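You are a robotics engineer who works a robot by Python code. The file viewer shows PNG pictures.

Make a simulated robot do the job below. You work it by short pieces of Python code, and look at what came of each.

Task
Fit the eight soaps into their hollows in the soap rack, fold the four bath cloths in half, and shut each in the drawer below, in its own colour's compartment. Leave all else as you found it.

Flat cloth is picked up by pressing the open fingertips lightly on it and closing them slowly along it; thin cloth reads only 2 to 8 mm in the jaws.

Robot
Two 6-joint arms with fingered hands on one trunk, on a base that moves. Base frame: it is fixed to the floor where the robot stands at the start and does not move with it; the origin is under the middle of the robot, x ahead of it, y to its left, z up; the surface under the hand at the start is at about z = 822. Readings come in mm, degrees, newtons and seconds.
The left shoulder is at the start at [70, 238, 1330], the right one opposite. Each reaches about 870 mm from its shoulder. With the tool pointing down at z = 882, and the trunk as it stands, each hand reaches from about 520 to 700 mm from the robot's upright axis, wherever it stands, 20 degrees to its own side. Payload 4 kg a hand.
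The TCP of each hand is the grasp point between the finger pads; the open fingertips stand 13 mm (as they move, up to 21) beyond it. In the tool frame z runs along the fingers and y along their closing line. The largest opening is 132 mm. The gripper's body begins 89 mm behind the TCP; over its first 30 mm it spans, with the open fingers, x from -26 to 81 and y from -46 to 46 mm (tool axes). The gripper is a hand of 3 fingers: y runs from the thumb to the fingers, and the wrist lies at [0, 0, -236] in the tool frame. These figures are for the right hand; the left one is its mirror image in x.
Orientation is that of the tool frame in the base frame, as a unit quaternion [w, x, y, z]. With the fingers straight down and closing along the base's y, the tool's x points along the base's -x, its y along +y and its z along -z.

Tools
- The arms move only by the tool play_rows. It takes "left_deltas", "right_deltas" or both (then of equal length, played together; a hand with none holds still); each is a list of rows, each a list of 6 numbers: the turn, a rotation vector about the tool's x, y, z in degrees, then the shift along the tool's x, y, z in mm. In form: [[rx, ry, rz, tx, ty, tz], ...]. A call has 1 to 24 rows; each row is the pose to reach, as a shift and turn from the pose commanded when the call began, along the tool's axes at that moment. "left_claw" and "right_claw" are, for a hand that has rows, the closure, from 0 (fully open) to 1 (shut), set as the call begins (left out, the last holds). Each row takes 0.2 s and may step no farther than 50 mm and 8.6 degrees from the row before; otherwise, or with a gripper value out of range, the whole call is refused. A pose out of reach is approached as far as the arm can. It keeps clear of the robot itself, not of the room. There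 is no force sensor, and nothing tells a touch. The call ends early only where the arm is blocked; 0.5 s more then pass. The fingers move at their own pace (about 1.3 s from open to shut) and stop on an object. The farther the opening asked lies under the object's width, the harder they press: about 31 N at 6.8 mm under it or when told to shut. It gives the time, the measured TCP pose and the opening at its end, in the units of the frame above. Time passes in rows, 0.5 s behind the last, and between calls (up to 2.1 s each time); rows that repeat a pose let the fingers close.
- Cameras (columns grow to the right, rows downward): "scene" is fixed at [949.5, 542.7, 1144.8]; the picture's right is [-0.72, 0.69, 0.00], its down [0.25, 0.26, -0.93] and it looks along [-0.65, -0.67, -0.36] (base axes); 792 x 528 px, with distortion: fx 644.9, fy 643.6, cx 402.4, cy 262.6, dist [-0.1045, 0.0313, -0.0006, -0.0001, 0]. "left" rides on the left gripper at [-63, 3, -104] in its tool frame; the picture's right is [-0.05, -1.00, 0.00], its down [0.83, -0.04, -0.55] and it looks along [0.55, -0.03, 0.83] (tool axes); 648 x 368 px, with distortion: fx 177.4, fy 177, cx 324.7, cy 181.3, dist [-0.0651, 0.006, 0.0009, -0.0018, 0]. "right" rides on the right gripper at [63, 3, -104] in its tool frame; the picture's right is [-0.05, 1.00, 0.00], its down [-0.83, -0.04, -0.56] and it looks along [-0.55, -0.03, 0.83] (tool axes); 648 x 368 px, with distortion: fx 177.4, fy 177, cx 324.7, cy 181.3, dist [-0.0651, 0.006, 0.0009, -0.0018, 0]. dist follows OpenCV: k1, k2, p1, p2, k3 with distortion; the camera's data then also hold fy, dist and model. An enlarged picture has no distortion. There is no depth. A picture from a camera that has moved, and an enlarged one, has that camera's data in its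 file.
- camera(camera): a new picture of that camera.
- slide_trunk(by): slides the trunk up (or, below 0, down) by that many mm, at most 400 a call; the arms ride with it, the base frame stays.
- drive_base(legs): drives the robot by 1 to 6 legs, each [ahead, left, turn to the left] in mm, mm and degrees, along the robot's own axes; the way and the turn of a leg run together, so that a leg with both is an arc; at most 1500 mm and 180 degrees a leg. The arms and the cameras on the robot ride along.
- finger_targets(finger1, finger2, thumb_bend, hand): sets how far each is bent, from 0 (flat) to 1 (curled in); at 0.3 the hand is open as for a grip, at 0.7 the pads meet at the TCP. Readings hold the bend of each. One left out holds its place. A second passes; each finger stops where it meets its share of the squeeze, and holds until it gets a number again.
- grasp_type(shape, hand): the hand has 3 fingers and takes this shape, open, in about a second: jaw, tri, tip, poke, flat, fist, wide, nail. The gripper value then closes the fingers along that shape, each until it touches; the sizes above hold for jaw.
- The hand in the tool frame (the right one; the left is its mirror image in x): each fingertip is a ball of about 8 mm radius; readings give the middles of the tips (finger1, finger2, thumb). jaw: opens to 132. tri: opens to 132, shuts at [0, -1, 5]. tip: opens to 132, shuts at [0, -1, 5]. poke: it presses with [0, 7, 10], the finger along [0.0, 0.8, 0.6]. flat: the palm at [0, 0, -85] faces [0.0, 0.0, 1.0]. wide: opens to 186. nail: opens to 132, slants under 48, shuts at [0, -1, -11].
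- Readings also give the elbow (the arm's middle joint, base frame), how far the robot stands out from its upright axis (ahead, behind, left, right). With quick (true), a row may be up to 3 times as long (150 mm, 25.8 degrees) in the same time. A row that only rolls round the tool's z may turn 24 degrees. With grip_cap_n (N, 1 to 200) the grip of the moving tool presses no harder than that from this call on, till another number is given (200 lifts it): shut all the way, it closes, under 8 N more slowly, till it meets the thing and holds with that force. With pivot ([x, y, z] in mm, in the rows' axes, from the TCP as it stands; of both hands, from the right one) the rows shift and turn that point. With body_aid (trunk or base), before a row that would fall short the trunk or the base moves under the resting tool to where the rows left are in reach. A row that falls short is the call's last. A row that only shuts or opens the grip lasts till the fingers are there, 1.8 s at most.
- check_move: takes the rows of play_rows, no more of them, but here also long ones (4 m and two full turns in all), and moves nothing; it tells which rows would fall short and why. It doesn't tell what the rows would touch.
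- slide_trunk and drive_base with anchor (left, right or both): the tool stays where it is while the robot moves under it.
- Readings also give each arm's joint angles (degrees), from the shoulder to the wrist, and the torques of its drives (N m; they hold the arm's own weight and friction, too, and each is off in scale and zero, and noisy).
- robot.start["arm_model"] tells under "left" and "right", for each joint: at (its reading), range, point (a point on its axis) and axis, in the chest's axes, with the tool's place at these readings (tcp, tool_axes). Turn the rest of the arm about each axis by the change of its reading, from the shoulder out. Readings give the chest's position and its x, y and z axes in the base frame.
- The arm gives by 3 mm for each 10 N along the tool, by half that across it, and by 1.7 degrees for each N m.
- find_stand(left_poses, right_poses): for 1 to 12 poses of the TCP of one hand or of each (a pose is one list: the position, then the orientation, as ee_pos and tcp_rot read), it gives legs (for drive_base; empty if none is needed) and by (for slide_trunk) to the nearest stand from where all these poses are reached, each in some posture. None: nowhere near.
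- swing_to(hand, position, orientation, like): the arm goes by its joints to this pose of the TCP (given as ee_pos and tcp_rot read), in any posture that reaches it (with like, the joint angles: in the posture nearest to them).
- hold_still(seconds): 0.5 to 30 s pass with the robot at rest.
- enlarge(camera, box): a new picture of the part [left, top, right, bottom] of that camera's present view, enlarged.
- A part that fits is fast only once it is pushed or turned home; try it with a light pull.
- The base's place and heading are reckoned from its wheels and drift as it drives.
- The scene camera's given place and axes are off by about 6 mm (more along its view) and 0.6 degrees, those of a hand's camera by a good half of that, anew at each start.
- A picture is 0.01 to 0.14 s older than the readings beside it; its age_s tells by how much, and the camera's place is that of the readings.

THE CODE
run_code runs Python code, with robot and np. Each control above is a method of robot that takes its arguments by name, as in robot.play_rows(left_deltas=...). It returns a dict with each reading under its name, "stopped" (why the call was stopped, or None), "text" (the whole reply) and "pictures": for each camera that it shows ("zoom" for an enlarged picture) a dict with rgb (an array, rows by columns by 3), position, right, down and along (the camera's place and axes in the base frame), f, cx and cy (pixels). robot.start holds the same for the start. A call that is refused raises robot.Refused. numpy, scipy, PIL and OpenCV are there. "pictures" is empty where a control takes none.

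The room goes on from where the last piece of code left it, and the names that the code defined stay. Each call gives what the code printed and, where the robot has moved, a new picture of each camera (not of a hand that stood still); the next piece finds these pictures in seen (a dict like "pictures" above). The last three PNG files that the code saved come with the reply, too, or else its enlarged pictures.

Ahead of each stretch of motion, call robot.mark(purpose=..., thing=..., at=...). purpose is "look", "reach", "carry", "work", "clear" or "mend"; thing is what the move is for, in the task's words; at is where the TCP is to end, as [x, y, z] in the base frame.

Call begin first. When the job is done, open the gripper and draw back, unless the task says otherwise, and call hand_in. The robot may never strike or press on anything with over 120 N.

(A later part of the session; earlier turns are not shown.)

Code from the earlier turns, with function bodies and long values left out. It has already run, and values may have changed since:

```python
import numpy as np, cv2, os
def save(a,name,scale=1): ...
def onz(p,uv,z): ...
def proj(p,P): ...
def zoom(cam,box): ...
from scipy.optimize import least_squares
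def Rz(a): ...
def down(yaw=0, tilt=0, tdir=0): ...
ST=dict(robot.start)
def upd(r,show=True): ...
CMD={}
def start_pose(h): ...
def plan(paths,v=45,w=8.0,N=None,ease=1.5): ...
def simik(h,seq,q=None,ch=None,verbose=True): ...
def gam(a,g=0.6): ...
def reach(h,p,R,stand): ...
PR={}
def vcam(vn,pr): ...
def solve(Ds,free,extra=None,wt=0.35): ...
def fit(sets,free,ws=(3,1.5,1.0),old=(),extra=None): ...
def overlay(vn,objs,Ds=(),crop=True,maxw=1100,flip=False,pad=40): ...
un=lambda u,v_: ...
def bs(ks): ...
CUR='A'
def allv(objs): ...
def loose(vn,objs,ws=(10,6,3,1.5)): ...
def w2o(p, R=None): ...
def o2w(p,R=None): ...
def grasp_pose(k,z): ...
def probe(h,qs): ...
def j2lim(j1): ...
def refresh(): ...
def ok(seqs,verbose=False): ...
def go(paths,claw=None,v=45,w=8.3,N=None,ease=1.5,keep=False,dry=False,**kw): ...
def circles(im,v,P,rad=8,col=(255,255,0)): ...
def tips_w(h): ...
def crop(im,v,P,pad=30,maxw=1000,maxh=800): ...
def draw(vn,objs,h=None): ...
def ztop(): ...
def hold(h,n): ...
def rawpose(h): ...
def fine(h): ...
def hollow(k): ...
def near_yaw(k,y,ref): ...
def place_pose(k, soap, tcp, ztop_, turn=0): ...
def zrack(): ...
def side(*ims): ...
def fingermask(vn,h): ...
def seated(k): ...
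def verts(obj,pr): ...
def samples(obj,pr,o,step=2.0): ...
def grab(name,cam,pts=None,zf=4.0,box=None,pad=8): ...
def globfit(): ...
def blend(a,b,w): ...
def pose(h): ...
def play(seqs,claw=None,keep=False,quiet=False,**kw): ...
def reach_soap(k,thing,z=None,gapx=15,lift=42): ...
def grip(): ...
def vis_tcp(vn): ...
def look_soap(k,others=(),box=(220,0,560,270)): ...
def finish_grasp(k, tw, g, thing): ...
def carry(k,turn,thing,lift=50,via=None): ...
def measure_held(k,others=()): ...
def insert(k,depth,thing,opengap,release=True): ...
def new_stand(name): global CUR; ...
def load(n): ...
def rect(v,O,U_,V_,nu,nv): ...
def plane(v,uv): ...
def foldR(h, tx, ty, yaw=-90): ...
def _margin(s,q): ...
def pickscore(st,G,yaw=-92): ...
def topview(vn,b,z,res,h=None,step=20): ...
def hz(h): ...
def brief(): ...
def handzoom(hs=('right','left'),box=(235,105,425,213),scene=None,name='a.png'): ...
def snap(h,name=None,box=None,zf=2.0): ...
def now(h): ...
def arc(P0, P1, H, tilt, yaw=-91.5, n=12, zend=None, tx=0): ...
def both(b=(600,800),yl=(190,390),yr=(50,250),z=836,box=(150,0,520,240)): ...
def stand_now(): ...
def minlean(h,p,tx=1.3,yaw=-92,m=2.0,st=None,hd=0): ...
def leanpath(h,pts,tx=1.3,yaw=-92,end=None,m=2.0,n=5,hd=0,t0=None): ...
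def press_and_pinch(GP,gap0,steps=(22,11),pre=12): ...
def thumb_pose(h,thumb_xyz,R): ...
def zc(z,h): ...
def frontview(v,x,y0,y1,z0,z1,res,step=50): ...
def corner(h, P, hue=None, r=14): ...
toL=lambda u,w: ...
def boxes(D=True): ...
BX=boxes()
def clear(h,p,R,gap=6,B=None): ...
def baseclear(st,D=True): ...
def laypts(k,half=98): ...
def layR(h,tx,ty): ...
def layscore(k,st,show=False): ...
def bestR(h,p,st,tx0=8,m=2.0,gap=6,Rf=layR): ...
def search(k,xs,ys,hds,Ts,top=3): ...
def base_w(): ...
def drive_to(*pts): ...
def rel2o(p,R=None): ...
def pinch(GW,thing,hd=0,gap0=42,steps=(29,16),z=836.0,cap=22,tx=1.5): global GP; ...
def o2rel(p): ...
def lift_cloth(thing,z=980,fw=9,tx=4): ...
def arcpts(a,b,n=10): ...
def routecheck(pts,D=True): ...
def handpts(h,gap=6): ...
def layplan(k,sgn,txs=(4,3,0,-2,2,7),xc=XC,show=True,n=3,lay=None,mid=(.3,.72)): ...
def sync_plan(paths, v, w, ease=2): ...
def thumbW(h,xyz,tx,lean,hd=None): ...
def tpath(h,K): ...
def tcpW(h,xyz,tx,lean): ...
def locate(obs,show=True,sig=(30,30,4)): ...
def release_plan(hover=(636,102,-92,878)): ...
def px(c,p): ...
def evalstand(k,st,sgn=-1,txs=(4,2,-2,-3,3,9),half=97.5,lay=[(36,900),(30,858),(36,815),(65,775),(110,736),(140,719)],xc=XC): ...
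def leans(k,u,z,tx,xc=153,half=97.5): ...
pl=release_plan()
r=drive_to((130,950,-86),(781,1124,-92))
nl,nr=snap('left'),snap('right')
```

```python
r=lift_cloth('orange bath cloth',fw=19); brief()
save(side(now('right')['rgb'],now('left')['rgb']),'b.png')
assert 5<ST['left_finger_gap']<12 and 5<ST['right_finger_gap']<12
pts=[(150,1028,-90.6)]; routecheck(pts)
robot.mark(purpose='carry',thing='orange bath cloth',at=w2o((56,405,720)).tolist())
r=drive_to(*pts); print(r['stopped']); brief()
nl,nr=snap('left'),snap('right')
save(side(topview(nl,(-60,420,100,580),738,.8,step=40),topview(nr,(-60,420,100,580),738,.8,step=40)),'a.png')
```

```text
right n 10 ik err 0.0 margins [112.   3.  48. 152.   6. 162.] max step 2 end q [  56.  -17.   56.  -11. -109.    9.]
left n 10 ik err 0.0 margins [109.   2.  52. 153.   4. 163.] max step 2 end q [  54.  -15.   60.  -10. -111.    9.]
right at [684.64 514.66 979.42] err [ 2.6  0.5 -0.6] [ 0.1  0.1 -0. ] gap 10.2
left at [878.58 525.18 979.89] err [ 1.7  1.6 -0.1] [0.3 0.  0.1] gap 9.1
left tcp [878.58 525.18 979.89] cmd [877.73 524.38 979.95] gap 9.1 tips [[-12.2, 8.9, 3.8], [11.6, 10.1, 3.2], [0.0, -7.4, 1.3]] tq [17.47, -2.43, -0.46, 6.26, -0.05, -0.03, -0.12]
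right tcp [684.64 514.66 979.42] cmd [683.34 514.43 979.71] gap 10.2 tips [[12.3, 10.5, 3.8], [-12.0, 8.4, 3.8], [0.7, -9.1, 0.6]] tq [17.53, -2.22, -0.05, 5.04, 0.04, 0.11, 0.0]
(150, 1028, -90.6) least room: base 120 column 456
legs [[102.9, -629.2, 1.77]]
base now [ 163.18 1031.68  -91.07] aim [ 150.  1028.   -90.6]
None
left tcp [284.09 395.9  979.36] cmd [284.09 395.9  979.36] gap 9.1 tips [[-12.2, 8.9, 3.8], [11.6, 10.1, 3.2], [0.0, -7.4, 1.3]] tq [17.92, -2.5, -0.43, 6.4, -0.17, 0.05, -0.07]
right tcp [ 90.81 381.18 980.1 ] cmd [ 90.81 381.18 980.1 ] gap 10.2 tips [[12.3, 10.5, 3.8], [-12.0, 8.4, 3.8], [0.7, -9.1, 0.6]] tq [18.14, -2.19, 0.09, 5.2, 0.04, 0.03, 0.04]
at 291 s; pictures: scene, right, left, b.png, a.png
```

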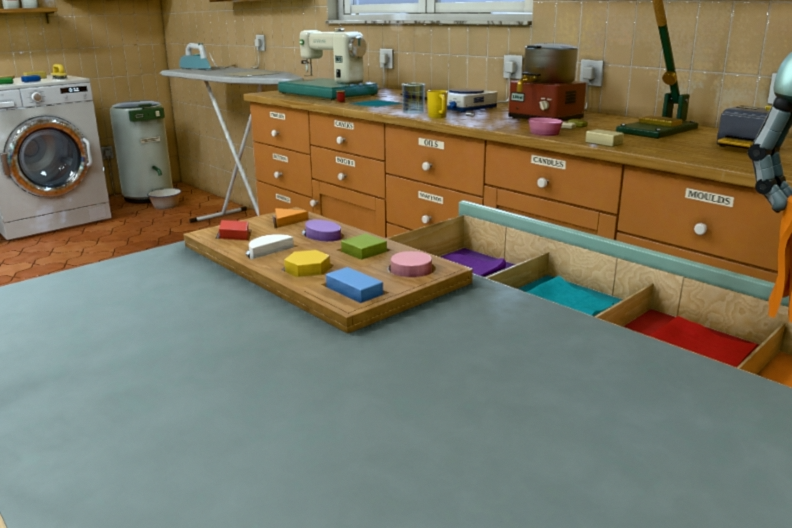

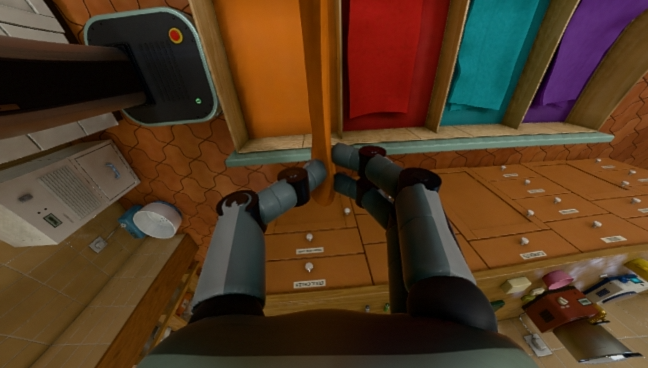

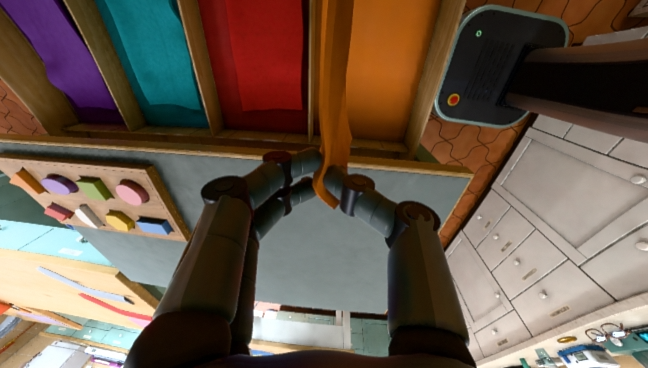

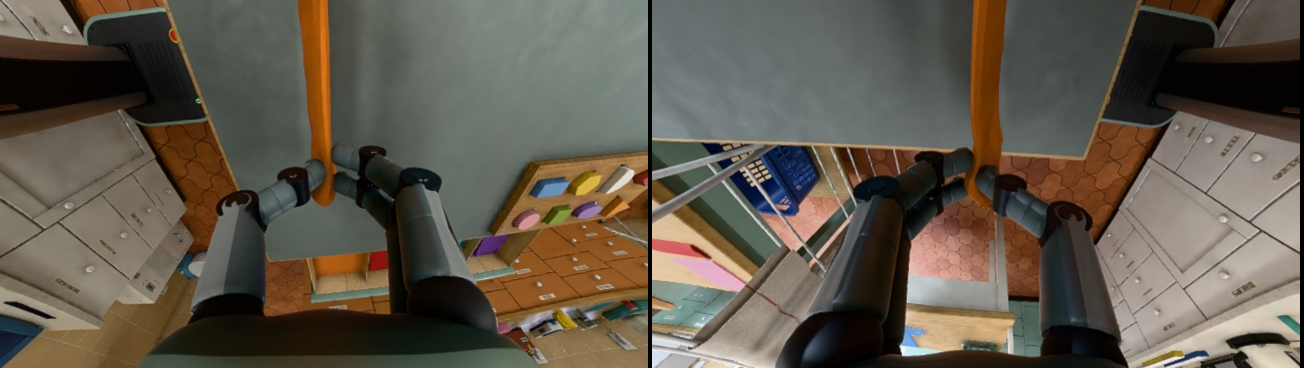

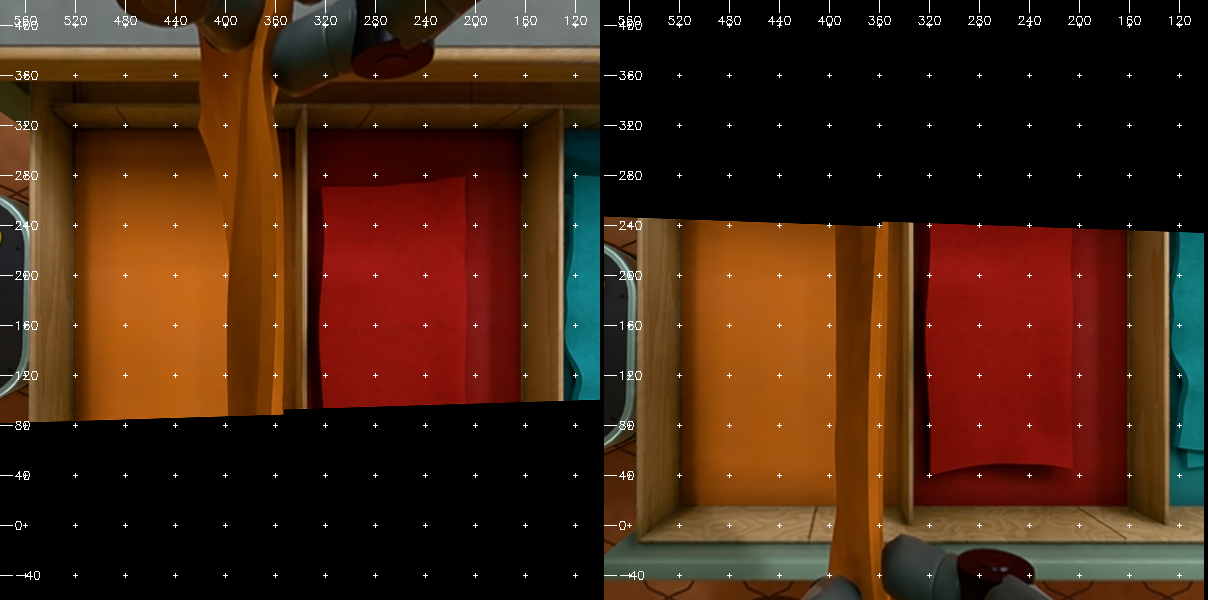

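```python
cl,cr=now('left'),now('right')
locate([('left',px(cl,(333,337,738)),(323,339.1,738)),('right',px(cr,(1,335,738)),(-8,342.9,738)),('left',px(cl,(333,132,738)),(323,135.1,738)),('right',px(cr,(0,130,738)),(-8,138.9,738))])
st=stand_now()
for u,z in [(88,905),(56,858),(38,818),(64,775),(108,736),(138,719)]: print(u,z,[(tx,leans('orange',u,z,tx,xc=157)) for tx in(12,8,4,0,-4,-8,-12,-16)])
```

```text
drift [26.19 -3.47 -5.02] res px [-0.6 -0.9 -0.4  0.4 -0.   0.3 -0.5 -1.1] base [ 162.79 1036.93  -91.72]
88 905 [(12, [19, 21]), (8, [17, 18]), (4, [14, 14]), (0, [15, 10]), (-4, [22, 18]), (-8, [27, 24]), (-12, [31, 27]), (-16, [34, 29])]
56 858 [(12, [23, 24]), (8, [21, 22]), (4, [19, 21]), (0, [17, 18]), (-4, [15, 14]), (-8, [18, 10]), (-12, [24, 20]), (-16, [28, 24])]
38 818 [(12, [24, 25]), (8, [23, 23]), (4, [21, 22]), (0, [19, 20]), (-4, [17, 18]), (-8, [14, 14]), (-12, [11, 10]), (-16, [6, 4])]
64 775 [(12, [21, 21]), (8, [19, 19]), (4, [17, 17]), (0, [14, 14]), (-4, [11, 10]), (-8, [6, 4]), (-12, [1, 0]), (-16, [0, 0])]
108 736 [(12, [13, 13]), (8, [10, 9]), (4, [4, 1]), (0, [0, 0]), (-4, [0, 8]), (-8, [-1, -1]), (-12, [-1, -1]), (-16, [-1, -1])]
138 719 [(12, [3, 0]), (8, [0, 0]), (4, [4, -1]), (0, [-1, -1]), (-4, [-1, -1]), (-8, [-1, -1]), (-12, [-1, -1]), (-16, [-1, -1])]
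at 291 s; pictures: none, as the robot has not moved
```

```python
paths=layplan('orange',-1,txs=(3,-5,-14,-11,1,8.5),lay=[(88,905),(57,858),(40,818),(66,775),(110,736),(139,719)],xc=157,mid=(.45,.55)); pl=sync_plan(paths,21,6); print(len(pl['left']))
assert min(clear(h,*o2w(p,R)) for h in pl for p,R in pl[h])>8
robot.mark(purpose='carry',thing='orange bath cloth',at=paths['right'][-1][0].tolist())
r=play(pl,keep=True); print(r['stopped']); print([o2w(*pose(h))[0] for h in('left','right')])
nl,nr=snap('left'),snap('right')
save(side(topview(nl,(-20,340,320,570),703,.5),topview(nr,(-20,340,320,570),703,.5)),'a.png')
```

```text
left lean [0.0, 0.0, 0.0, 3.0, 8.0, 10.0, 13.0, 13.0, 13.0, 14.0, 12.0, 10.0, 8.0, 6.0, 4.0, 2.0, 1.0, 1.0, 0.0, 0.0, 0.0, 0.0] 
   room [146, 134, 121, 111, 102, 93, 82, 73, 65, 59, 56, 51, 45, 43, 41, 44, 40, 30, 24, 18, 11]
right lean [0.0, 0.0, 0.0, 3.0, 6.0, 10.0, 13.0, 13.0, 13.0, 13.0, 11.0, 9.0, 6.0, 4.0, 0.0, 0.0, 0.0, 0.0, 0.0, 0.0, 0.0, 0.0] 
   room [168, 155, 142, 131, 120, 110, 96, 83, 71, 62, 55, 49, 44, 41, 39, 38, 37, 30, 24, 18, 11]
left n 19 ik err 0.0 margins [ 97.   2.  34. 153.   2. 160.] max step 7 end q [ 41. -12.  36. -11. -69.  12.]
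right n 19 ik err 0.0 margins [ 99.   2.  25. 151.   3. 159.] max step 8 end q [ 46. -15.  27. -13. -65.  13.]
19
left at [283.05 416.33 718.94] err [ 0.2 -0.4 -0.1] [-0.1 -0.1 -0.1] gap 8.7
right at [ 89.3  402.43 718.76] err [-0.3  0.4 -0.2] [ 0.2 -0.   0. ] gap 9.6
None
[array([254.05, 402.44, 718.94]), array([ 59.82, 405.55, 718.76])]
at 296 s; pictures: scene, right, left, a.png
```

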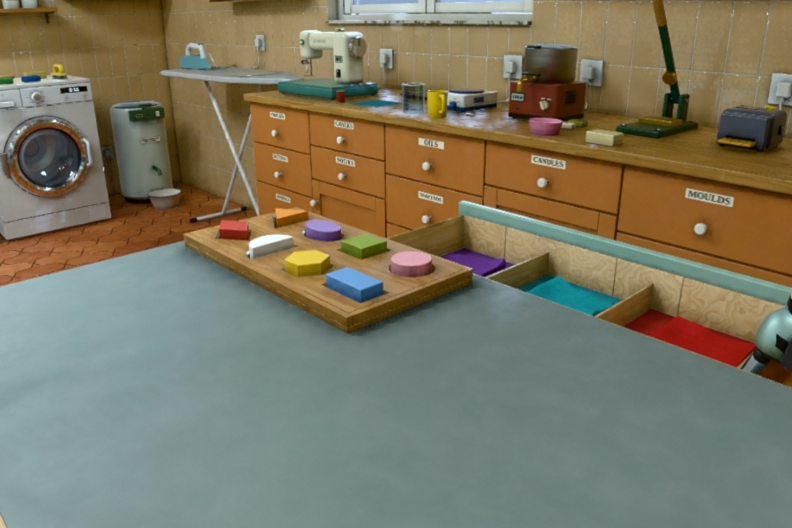

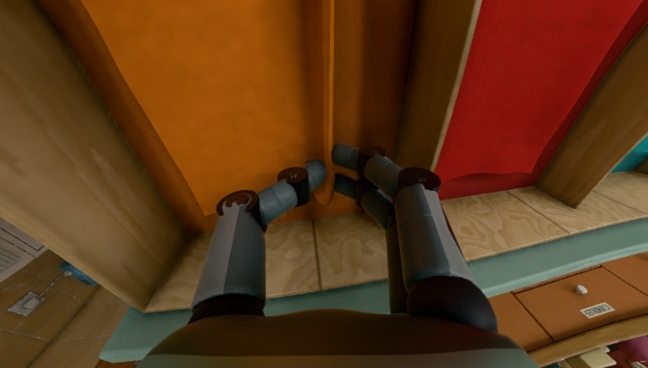

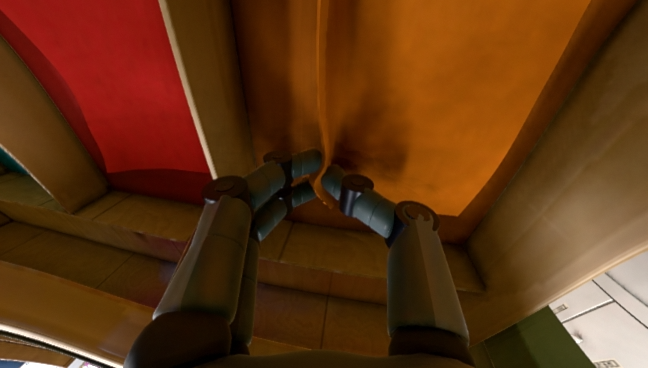

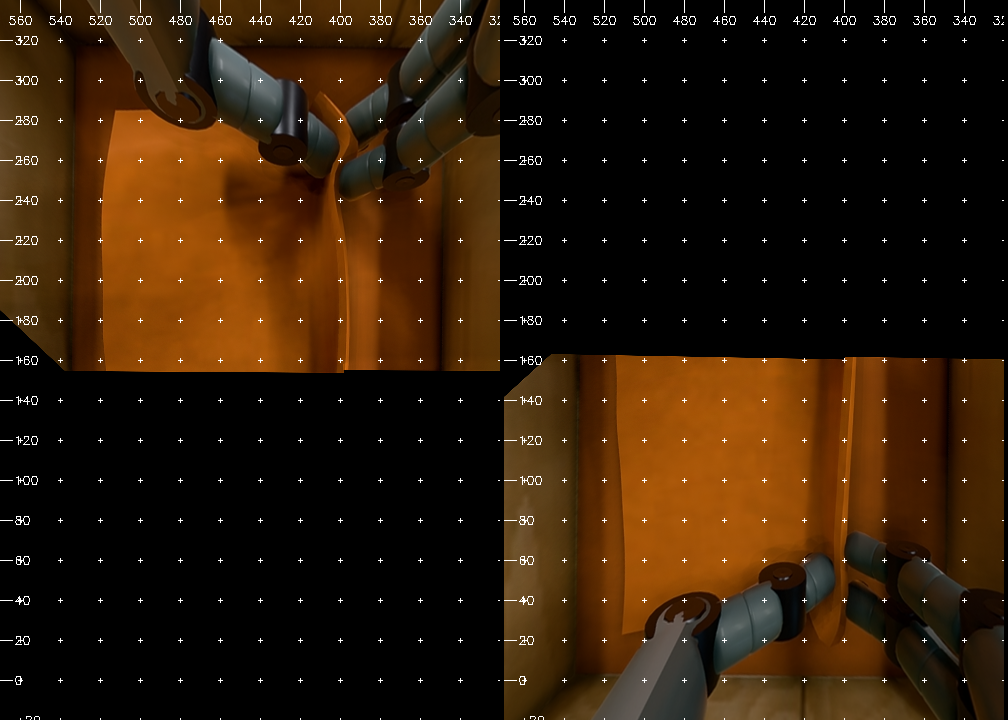

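```python
st=stand_now(); b=base_w(); paths={}
for h,yr in(('left',102),('right',-100)):
    p0,R0=o2w(*start_pose(h)); f=Rz(-90.65)@[1.,0,0]; Rt=lambda t,l=0: Rz(-90.65)@foldR(h,t,l,-90)
    pe,Re=o2w(*rel2o((640,yr,885),foldR(h,3,0)))
    W=[(p0+f*9+[0,0,1],Rt(10.5)),(p0+f*11+[0,0,12],Rt(10)),(p0+f*8+[0,0,45],Rt(7)),(p0+f*6+[0,0,100],Rt(4)),(pe,Re)]
    paths[h]=[w2o(*w) for w in W]; print(h,[round(clear(h,*w,30)) for w in W],[round(reach(h,*w,st)[1],1) for w in paths[h]])
pl={}
rest=None
for h in paths:
    CM=CMD[h]; CMD[h]=paths[h][0]
    pl[h]=[paths[h][0]]+list(plan({h:paths[h][1:]},32,8,9,3)[h]); CMD[h]=CM; simik(h,pl[h])
assert ok(pl); print([round(q[0][2]) for q in pl['left']],len(pl['left']),len(pl['right']))
robot.mark(purpose='clear',thing='orange bath cloth',at=pl['right'][-1][0].tolist())
r=play(pl,claw={h:1-28/132 for h in pl}); print(r['stopped'])
nl,nr=snap('left'),snap('right')
save(side(topview(nl,(-20,340,320,570),705,.5),topview(nr,(-20,340,320,570),705,.5)),'a.png')
```

```text
left [4, 5, 27, 56, 88] [np.float64(3.2), np.float64(3.1), np.float64(2.8), np.float64(2.8), np.float64(2.2)]
right [5, 7, 29, 51, 87] [np.float64(3.7), np.float64(4.7), np.float64(4.1), np.float64(3.5), np.float64(4.2)]
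left n 10 ik err 0.0 margins [107.   2.  33. 152.  14. 160.] max step 6 end q [  47.  -15.   56.  -11. -101.    8.]
right n 10 ik err 0.0 margins [111.   3.  23. 151.  15. 158.] max step 7 end q [  47.  -15.   56.  -11. -100.    9.]
[720, 727, 741, 761, 789, 816, 844, 864, 878, 885] 10 10
left at [275.67 407.32 883.57] err [ 0.5 -0.  -1.4] [0.  0.3 0.2] gap 28.9
right at [ 72.83 396.15 884.53] err [-0.7  0.4 -0.5] [ 0.1 -0.2 -0.1] gap 28.4
None
at 298 s; pictures: scene, right, left, a.png
```

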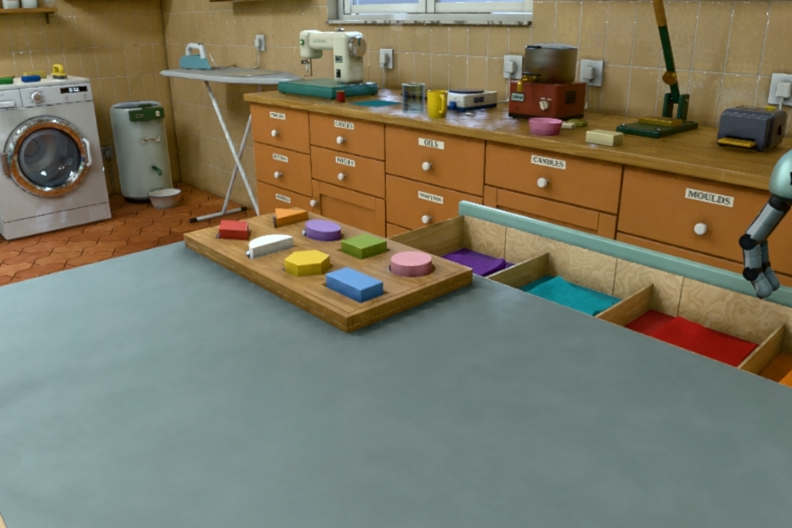

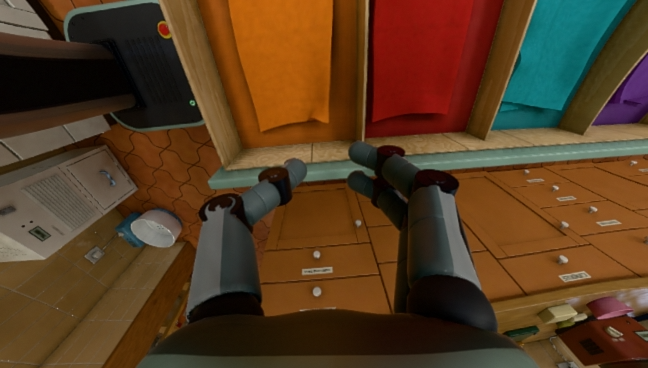

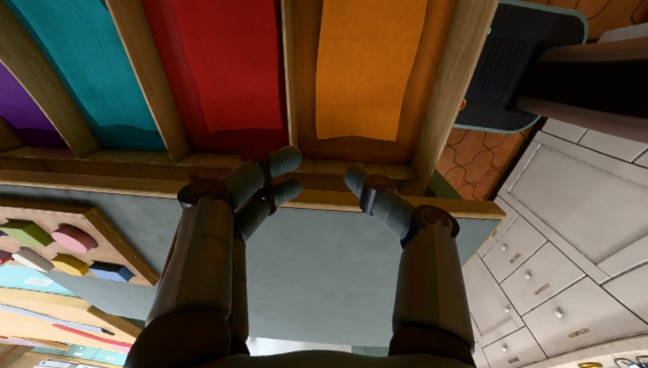

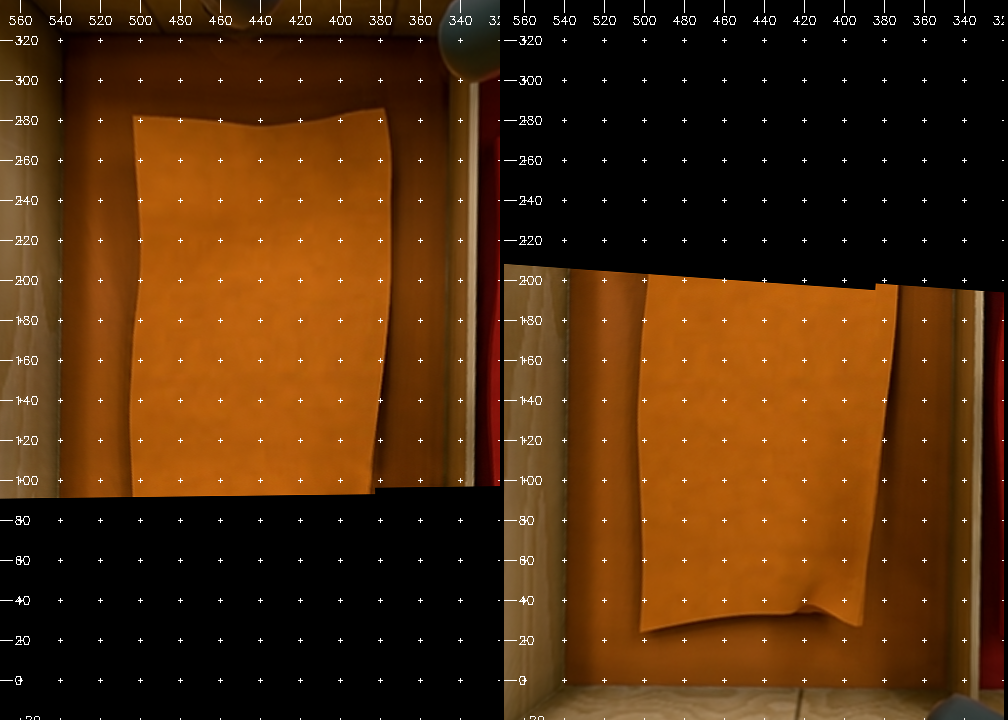

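```python
save(np.concatenate([side(gam(zoom('right',(225,60,375,150))['rgb'],.8),gam(zoom('right',(360,40,510,135))['rgb'],.8)),side(gam(zoom('left',(290,60,440,150))['rgb'],.7),gam(zoom('left',(160,50,310,140))['rgb'],.7))]),'a.png')
save(zoom('scene',(430,220,792,400))['rgb'],'b.png')
print(BX)
res=[]
for stw in [(-235,450,-10),(-230,480,-15),(-225,520,-25),(-240,420,0),(-215,560,-32)]:
  for T in (-65,-150):
    for yaw in(-90,-45,0):
      for t0,t1 in((20,35),(30,35),(30,45),(40,45)):
        m=[reach('right',(x,200,745),down(yaw,t0+(t1-t0)*(x+60)/395,0),(*stw,T))[1] for x in np.linspace(-60,335,6)]
        res.append((round(float(min(m)),1),stw,T,yaw,t0,t1,np.round(m).tolist()))
res.sort(key=lambda r:-r[0])
for r_ in [x for x in res if x[2]==-65][:14]+res[:4]: print(r_)
```

```text
[[[ 333. -347.  784.]
  [ 912.  628.  823.]]

 [[ 345. -330.  680.]
  [ 900.  600.  790.]]

 [[ -27. -285.  680.]
  [  -7.  563.  794.]]

 [[  -8. -280.  680.]
  [  -2.  555.  765.]]

 [[  -8.  544.  680.]
  [ 345.  555.  765.]]

 [[  -8. -281.  680.]
  [ 345. -270.  765.]]

 [[  -8. -280.  670.]
  [ 345.  555.  693.]]

 [[  -8.  337.  680.]
  [ 345.  344.  739.]]

 [[  -8.  133.  680.]
  [ 345.  140.  739.]]

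 [[  -8.  -70.  680.]
  [ 345.  -63.  739.]]]
(3.5, (-240, 420, 0), -65, -90, 20, 35, [3.0, 4.0, 4.0, 6.0, 7.0, 8.0])
(3.5, (-240, 420, 0), -65, -45, 20, 35, [4.0, 4.0, 4.0, 6.0, 7.0, 8.0])
(3.5, (-240, 420, 0), -65, 0, 20, 35, [4.0, 4.0, 4.0, 6.0, 8.0, 8.0])
(2.0, (-235, 450, -10), -65, -90, 40, 45, [2.0, 9.0, 4.0, 3.0, 2.0, 2.0])
(2.0, (-235, 450, -10), -65, -45, 40, 45, [2.0, 9.0, 4.0, 3.0, 2.0, 2.0])
(2.0, (-235, 450, -10), -65, 0, 40, 45, [2.0, 9.0, 4.0, 3.0, 2.0, 2.0])
(1.8, (-235, 450, -10), -65, -90, 30, 45, [6.0, 6.0, 2.0, 2.0, 2.0, 2.0])
(1.8, (-235, 450, -10), -65, -45, 30, 45, [6.0, 7.0, 2.0, 2.0, 2.0, 2.0])
(1.8, (-235, 450, -10), -65, 0, 30, 45, [6.0, 7.0, 2.0, 2.0, 2.0, 2.0])
(1.2, (-230, 480, -15), -65, -90, 30, 45, [10.0, 11.0, 6.0, 3.0, 2.0, 1.0])
(1.2, (-230, 480, -15), -65, -90, 40, 45, [6.0, 14.0, 7.0, 4.0, 2.0, 1.0])
(1.2, (-230, 480, -15), -65, -45, 30, 45, [10.0, 11.0, 6.0, 3.0, 2.0, 1.0])
(1.2, (-230, 480, -15), -65, -45, 40, 45, [6.0, 14.0, 7.0, 4.0, 2.0, 1.0])
(1.2, (-230, 480, -15), -65, 0, 30, 45, [10.0, 11.0, 6.0, 3.0, 2.0, 1.0])
(3.5, (-240, 420, 0), -65, -90, 20, 35, [3.0, 4.0, 4.0, 6.0, 7.0, 8.0])
(3.5, (-240, 420, 0), -65, -45, 20, 35, [4.0, 4.0, 4.0, 6.0, 7.0, 8.0])
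(3.5, (-240, 420, 0), -65, 0, 20, 35, [4.0, 4.0, 4.0, 6.0, 8.0, 8.0])
(2.0, (-235, 450, -10), -65, -90, 40, 45, [2.0, 9.0, 4.0, 3.0, 2.0, 2.0])
at 298 s; pictures: a.png, b.png
```

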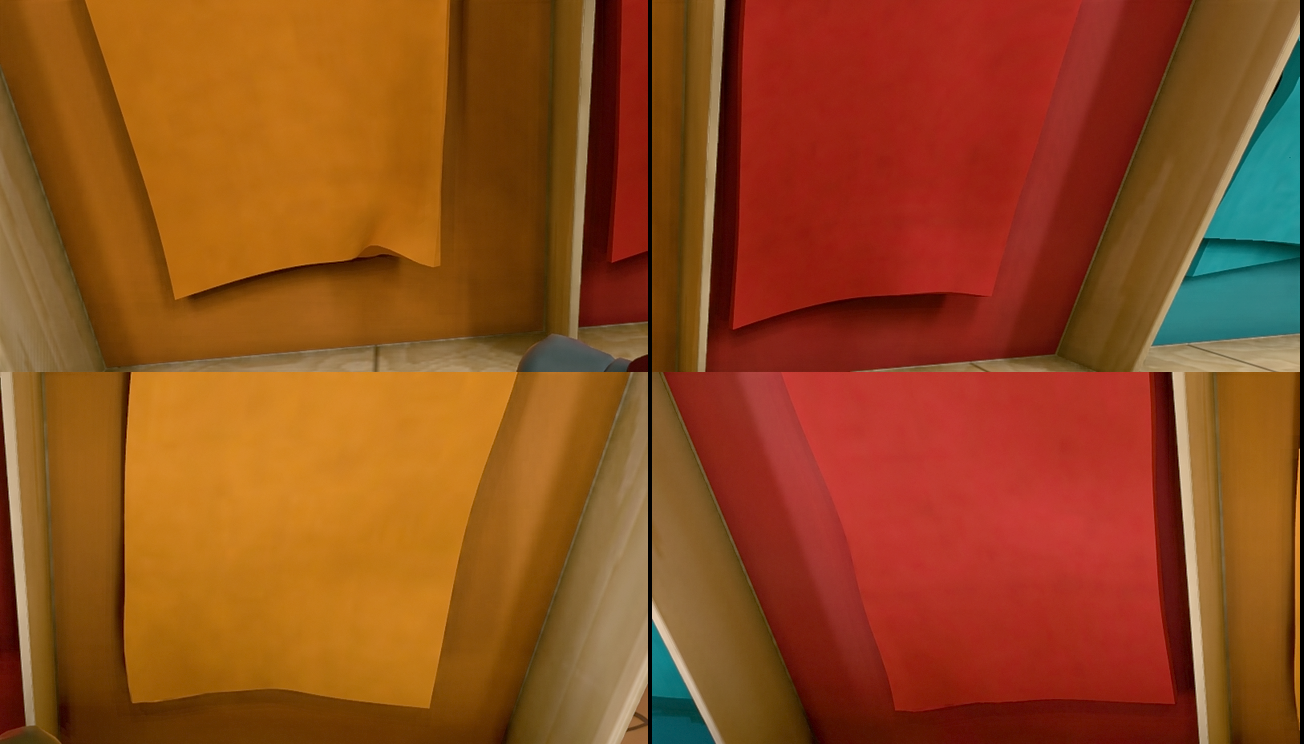

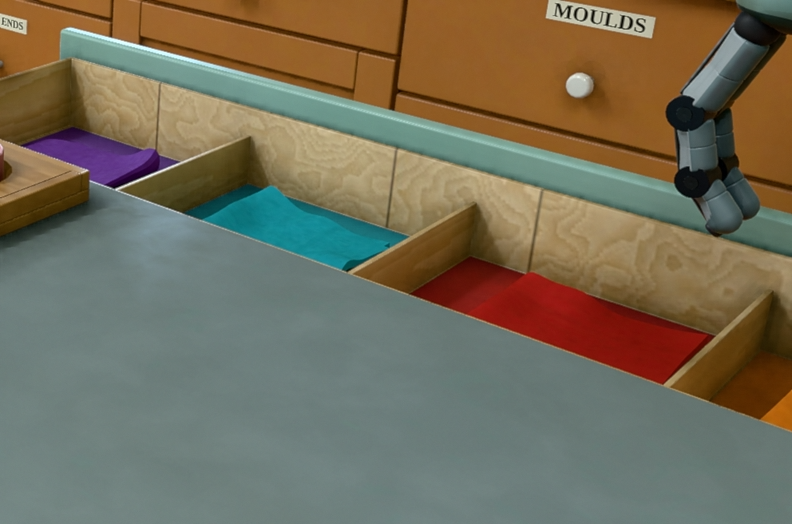

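```python
pts=[(-95,820,-62),(-180,600,-27),(-232,432,0)]; routecheck(pts)
robot.mark(purpose='reach',thing='drawer',at=w2o((-60,197,745)).tolist())
r=drive_to(*pts); print(r['stopped'])
nl,nr=snap('left'),snap('right')
save(side(topview(nl,(200,520,380,700),822.6,.6,step=40),topview(nr,(200,620,-60,400),822.6,.7,step=40)),'a.png')
```

```text
(-95, 820, -62) least room: base 168 column 255
(-180, 600, -27) least room: base 66 column 110
(-232, 432, 0) least room: base 56 column 78
legs [[154.4, -303.7, 29.72], [95.0, -219.9, 35.0], [-11.5, -177.1, 27.0]]
base now [-239.36  440.55   -1.82] aim [-232.  432.    0.]
None
at 304 s; pictures: scene, right, left, a.png
```

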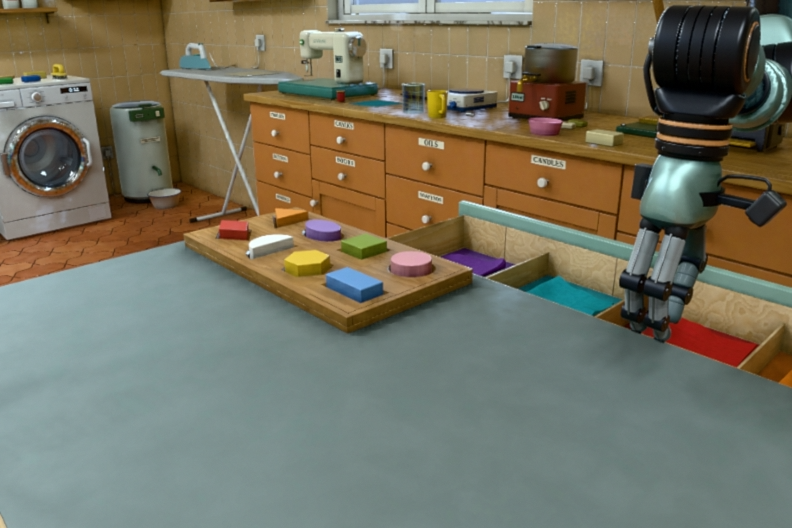

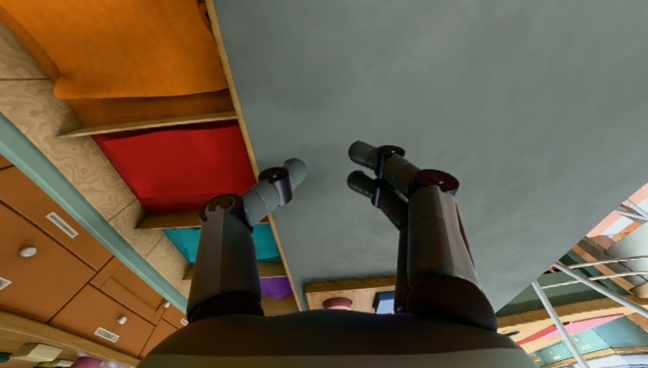

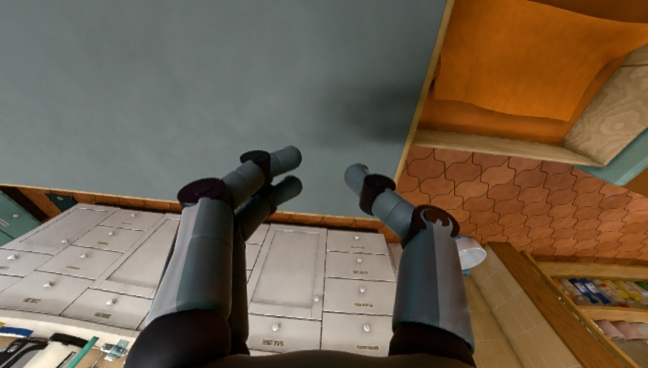

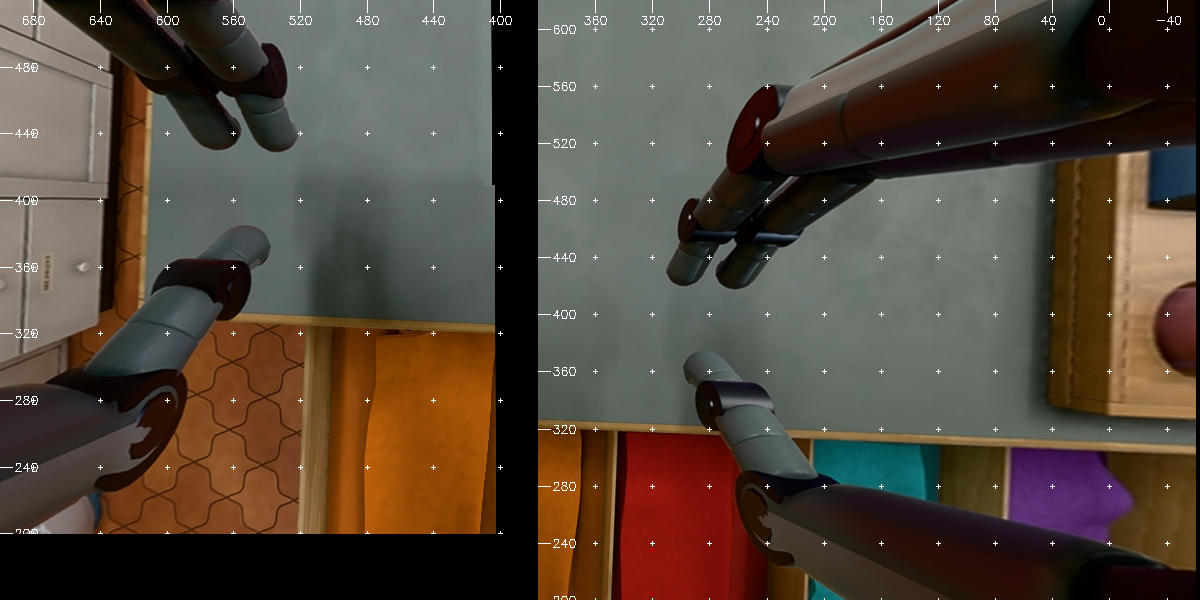

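```python
cl,cr=now('left'),now('right')
F=[('left',px(cl,(327,540,822.6))),('left',px(cl,(321.5,420,822.6))),('right',px(cr,(319.5,360,822.6))),('right',px(cr,(305.5,0,822.6)))]
L=[('left',px(cl,(400,616,822.6))),('left',px(cl,(350,618,822.6)))]
n='st_'+CUR; x0=PR[n].copy()
def f(x):
    pr=dict(PR); pr[n]=x; o=[]
    for h,uv in F: q=onz(vcam('tmp_'+h,pr),[uv],822.6)[0]; o.append(q[0]-(333.4+.01134*(q[1]-130)))
    for h,uv in L: q=onz(vcam('tmp_'+h,pr),[uv],822.6)[0]; o.append(q[1]-(623-.01134*(q[0]-339)))
    o+=list(proj(vcam('tmp_right',pr),np.array([[-8,342.9,738]]))[0]-[56,136.5])
    return np.array(o)
s=least_squares(f,x0); PR[n]=s.x; print(s.x,s.fun.round(1),base_w())
st=stand_now(); YP=200; ZP=742
for t0,t1 in((22,38),(26,40),(30,40),(34,42)):
    print(t0,t1,[round(reach('right',*w2o((x,YP,ZP),down(-.65,t0+(t1-t0)*(x+65)/390,-.65)),st)[1],1) for x in np.linspace(-65,325,7)])
print([round(reach('right',*w2o((-65,YP,z),down(-.65,t,-.65)),st)[1],1) for z,t in((860,10),(860,20),(830,15),(800,20),(800,26))])
save(side(topview(nl,(200,520,380,700),822.6,.6,step=40),topview(nr,(200,620,-60,400),822.6,.7,step=40)),'a.png')
```

```text
[-13.17  23.71  -3.83] [ 1.1 -0.6 -0.6 -3.1  1.3  1.7 -5.9  0.2] [-224.97  434.81   -0.63]
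22 38 [np.float64(0.1), np.float64(9.6), np.float64(8.7), np.float64(8.0), np.float64(9.3), np.float64(9.4), np.float64(9.6)]
26 40 [np.float64(-2.0), np.float64(9.0), np.float64(9.0), np.float64(7.7), np.float64(9.3), np.float64(9.4), np.float64(9.6)]
30 40 [np.float64(-3.7), np.float64(7.3), np.float64(9.3), np.float64(7.8), np.float64(9.3), np.float64(9.4), np.float64(9.6)]
34 42 [np.float64(-4.9), np.float64(5.7), np.float64(9.6), np.float64(8.0), np.float64(9.1), np.float64(9.4), np.float64(9.6)]
[np.float64(-14.1), np.float64(-13.4), np.float64(-8.6), np.float64(-3.8), np.float64(-8.1)]
at 304 s; pictures: a.png
```

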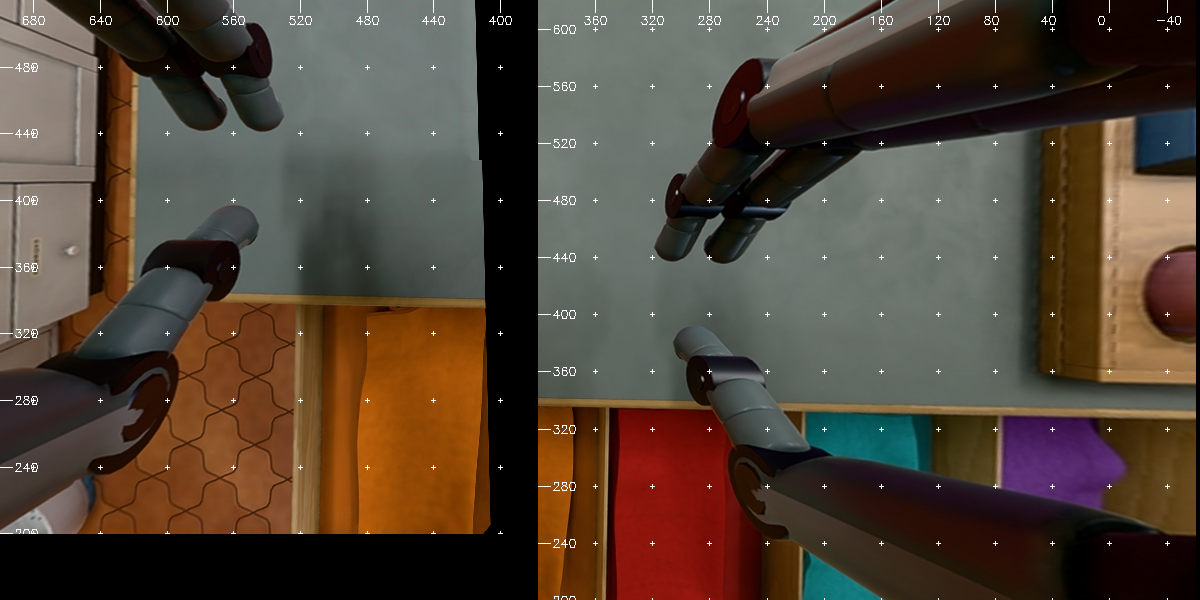

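```python
bw=base_w()
for T in (-65,0,50):
  for Y in (200,70):
    st=(*bw,T)
    a=[max((round(float(reach('right',(x,Y,z),down(-.65,t,-.65),st)[1]),1),t) for t in(-5,5,10,15,20)) for x,z in((20,840),(-40,832),(-58,800),(-58,745))]
    m=[round(float(reach('right',(x,Y,742),down(-.65,18+(40-18)*(x+58)/383,-.65),st)[1]),1) for x in np.linspace(-58,325,6)]
    print(T,Y,a,m)
```

```text
-65 200 [(-1.6, 5), (-2.6, -5), (1.0, -5), (9.0, -5)] [4.0, 9.5, 7.9, 9.1, 9.4, 9.6]
-65 70 [(-99.0, 20), (-99.0, 20), (-99.0, 20), (9.1, -5)] [-6.4, 9.1, 16.3, 20.8, 24.4, 27.3]
0 200 [(7.4, 10), (8.2, -5), (9.8, 10), (10.3, 15)] [9.8, 9.6, 8.2, 9.7, 9.8, 9.9]
0 70 [(12.4, -5), (5.4, -5), (11.3, -5), (19.3, -5)] [6.6, 18.0, 22.7, 25.1, 27.3, 27.7]
50 200 [(9.4, 20), (10.0, 15), (10.3, 15), (10.7, 20)] [10.7, 9.4, 9.0, 10.0, 10.0, 10.1]
50 70 [(18.6, -5), (15.6, -5), (18.7, -5), (23.5, -5)] [13.8, 23.8, 25.8, 27.4, 28.0, 21.8]
at 304 s; pictures: none, as the robot has not moved
```

```python
robot.mark(purpose='reach',thing='drawer',at=w2o((-58,200,745)).tolist())
r=upd(robot.slide_trunk(by=65)); CMD.clear(); print(r['stopped'],stand_now(),o2w(*pose('right'))[0])
W=[((220,250,905),down(-55,6,0)),((40,208,852),down(-14,10,0)),((-38,200,830),down(-.65,12,-.65)),((-62,200,795),down(-.65,16,-.65)),((-60,200,748),down(-.65,20,-.65))]
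W=[(np.array(p,float),R) for p,R in W]
pl=go({'right':[w2o(*w) for w in W]},v=42,ease=2.5,dry=True)
print([round(clear('right',*o2w(p,R),10)) for p,R in pl['right']])
```

```text
None (-211.8, 410.8, 3.2, 1.099999999999909) [413.36 321.77 948.5 ]
right n 17 ik err 0.0 margins [  6.  -5.   5. 147.   5.  79.] max step 13 end q [-58.  -2. 122.  -0. -44. -92.]
right hand would fall short: row 3, 4, 5, 6, 7, 8, 9, 10, 11, 12, 13, 14, 15, 16, 17 (row 3: the arm would meet the robot's body; short by 9.0 mm and 2.0 degrees; another posture of the arm reaches the last pose; with body_aid the robot looks for a place from which the rows are in reach)
right fingertips at the last pose, as now bent (base frame): [[-42.0, 209.0, 739.0], [-19.0, 210.0, 748.0], [-28.0, 163.0, 745.0]]
Traceback (most recent call last):
  File "code161", line 5, in <module>
    pl=go({'right':[w2o(*w) for w in W]},v=42,ease=2.5,dry=True)
  File "code30", line 15, in go
    if not ok(pl): raise RuntimeError('path not in reach')
                   ^^^^^^^^^^^^^^^^^^^^^^^^^^^^^^^^^^^^^^^
RuntimeError: path not in reach
at 305 s; pictures: scene, right, left
```

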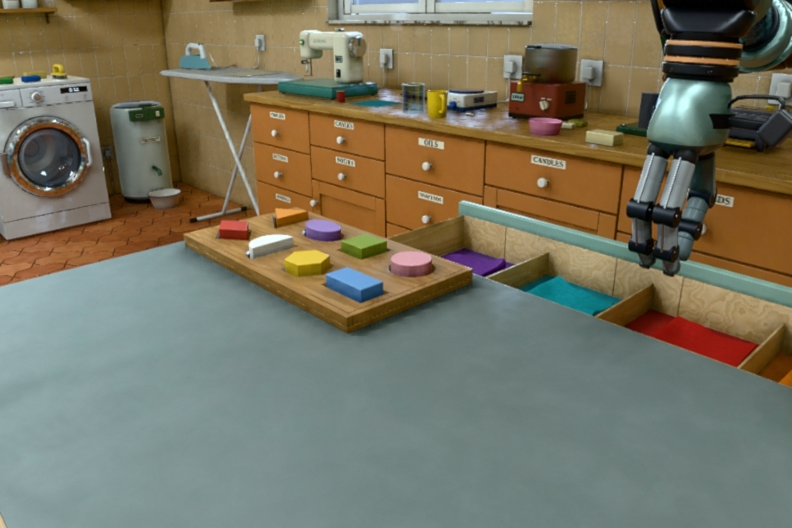

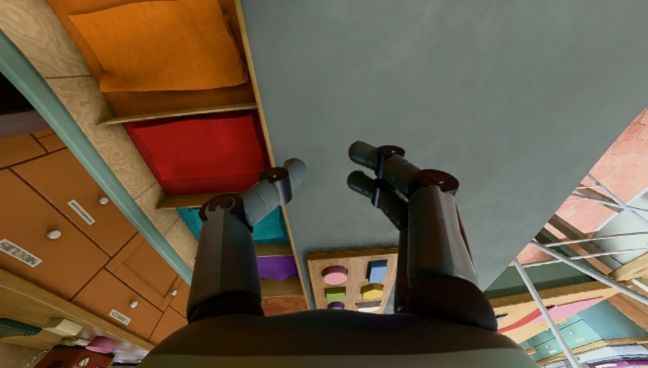

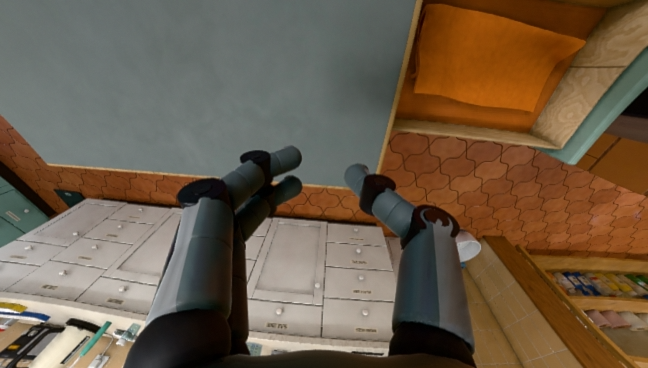

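```python
W=[((350,245,925),down(-70,4,0)),((210,200,885),down(-42,7,0)),((50,196,850),down(-14,10,0)),((-38,198,830),down(-.65,12,-.65)),((-61,200,795),down(-.65,15,-.65)),((-60,200,748),down(-.65,19,-.65))]
W=[(np.array(p,float),R) for p,R in W]
pl=go({'right':[w2o(*w) for w in W]},v=42,ease=2.5,dry=True)
rm=[round(clear('right',*o2w(p,R),10)) for p,R in pl['right']]; print(rm); assert min(rm)>=9
r=play(pl,claw={'right':1-3/132}); print(r['stopped'],o2w(*pose('right'))[0],ST['right_elbow'],ST['stands out'])
```

```text
right n 17 ik err 0.0 margins [  7.   4.   5. 153.   5.  80.] max step 12 end q [-57.  -2. 122.  -0. -46. -92.]
[109, 104, 96, 87, 79, 81, 99, 127, 127, 117, 78, 43, 26, 13, 12, 12, 12]
right at [-29.78 185.99 747.5 ] err [ 1.7 -1.8 -0.5] [-0.   0.2  0.1] gap 2.2
None [-58.4  198.04 747.5 ] [-382.2, 173.9, 1133.3] [697.0, 261.0, 304.0, 294.0]
at 310 s; pictures: scene, right
```

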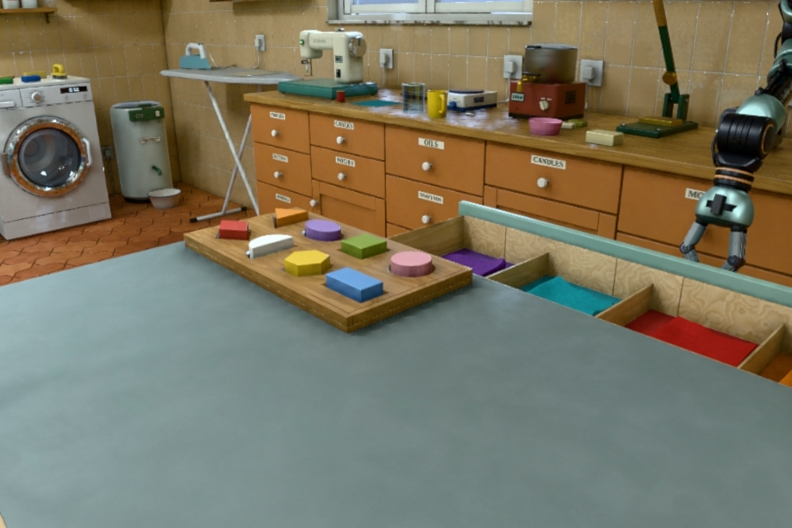

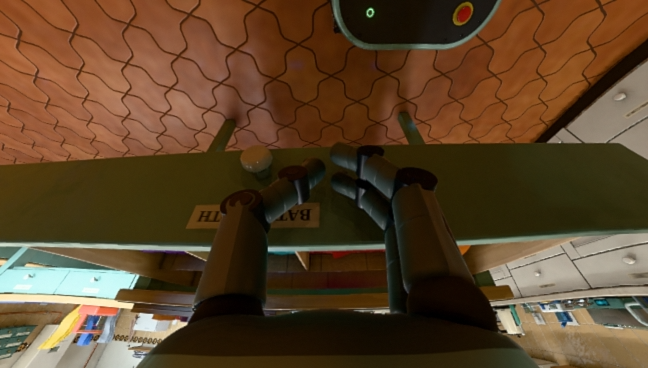

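```python
W=[(np.array([x,198-0.01134*(x+58),747-8*(x+58)/377]),down(-.65,19+(41-19)*(x+58)/377,-.65)) for x in np.linspace(-58,318,9)[1:]]
pl=go({'right':[w2o(*w) for w in W]},v=28,ease=5,dry=True)
print([round(o2w(p)[0]) for p,R in pl['right']]); rm=[round(clear('right',*o2w(p,R),3,BX[:1])) for p,R in pl['right']]; print(rm); assert min(rm)>8
robot.mark(purpose='work',thing='drawer',at=pl['right'][-1][0].tolist())
r=play(pl,keep=True); print(r['stopped'],o2w(*pose('right'))[0]); brief()
save(zoom('scene',(440,220,792,440))['rgb'],'a.png')
```

```text
right n 19 ik err 0.0 margins [ 10.   8.  22. 163.  66.  80.] max step 4 end q [ -2.  -1.  81.  -1. -38. -90.]
[-55, -46, -32, -14, 8, 35, 62, 89, 116, 143, 170, 197, 224, 251, 273, 291, 305, 314, 318]
[368, 359, 346, 328, 306, 279, 252, 226, 199, 173, 147, 121, 96, 72, 52, 37, 26, 19, 16]
right at [343.23 205.83 739.73] err [-2.8 -1.   0.7] [-0.2  0.2  0.1] gap 1.8
None [315.1  192.91 739.73]
left tcp [423.95 542.46 949.75] cmd [423.95 542.46 949.75] gap 28.9 tips [[-12.9, 21.7, 5.1], [11.7, 22.5, 5.0], [-0.1, -24.3, 4.2]] tq [16.99, -3.62, 0.07, 6.58, -0.01, 0.02, -0.04]
right tcp [343.23 205.83 739.73] cmd [346.07 206.84 739.02] gap 1.8 tips [[12.5, 8.6, 5.3], [-11.8, 7.8, 5.0], [-0.4, -10.3, 4.8]] tq [11.55, -0.89, -0.15, 7.57, 0.41, 1.65, 0.01]
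at 314 s; pictures: scene, right, a.png
```

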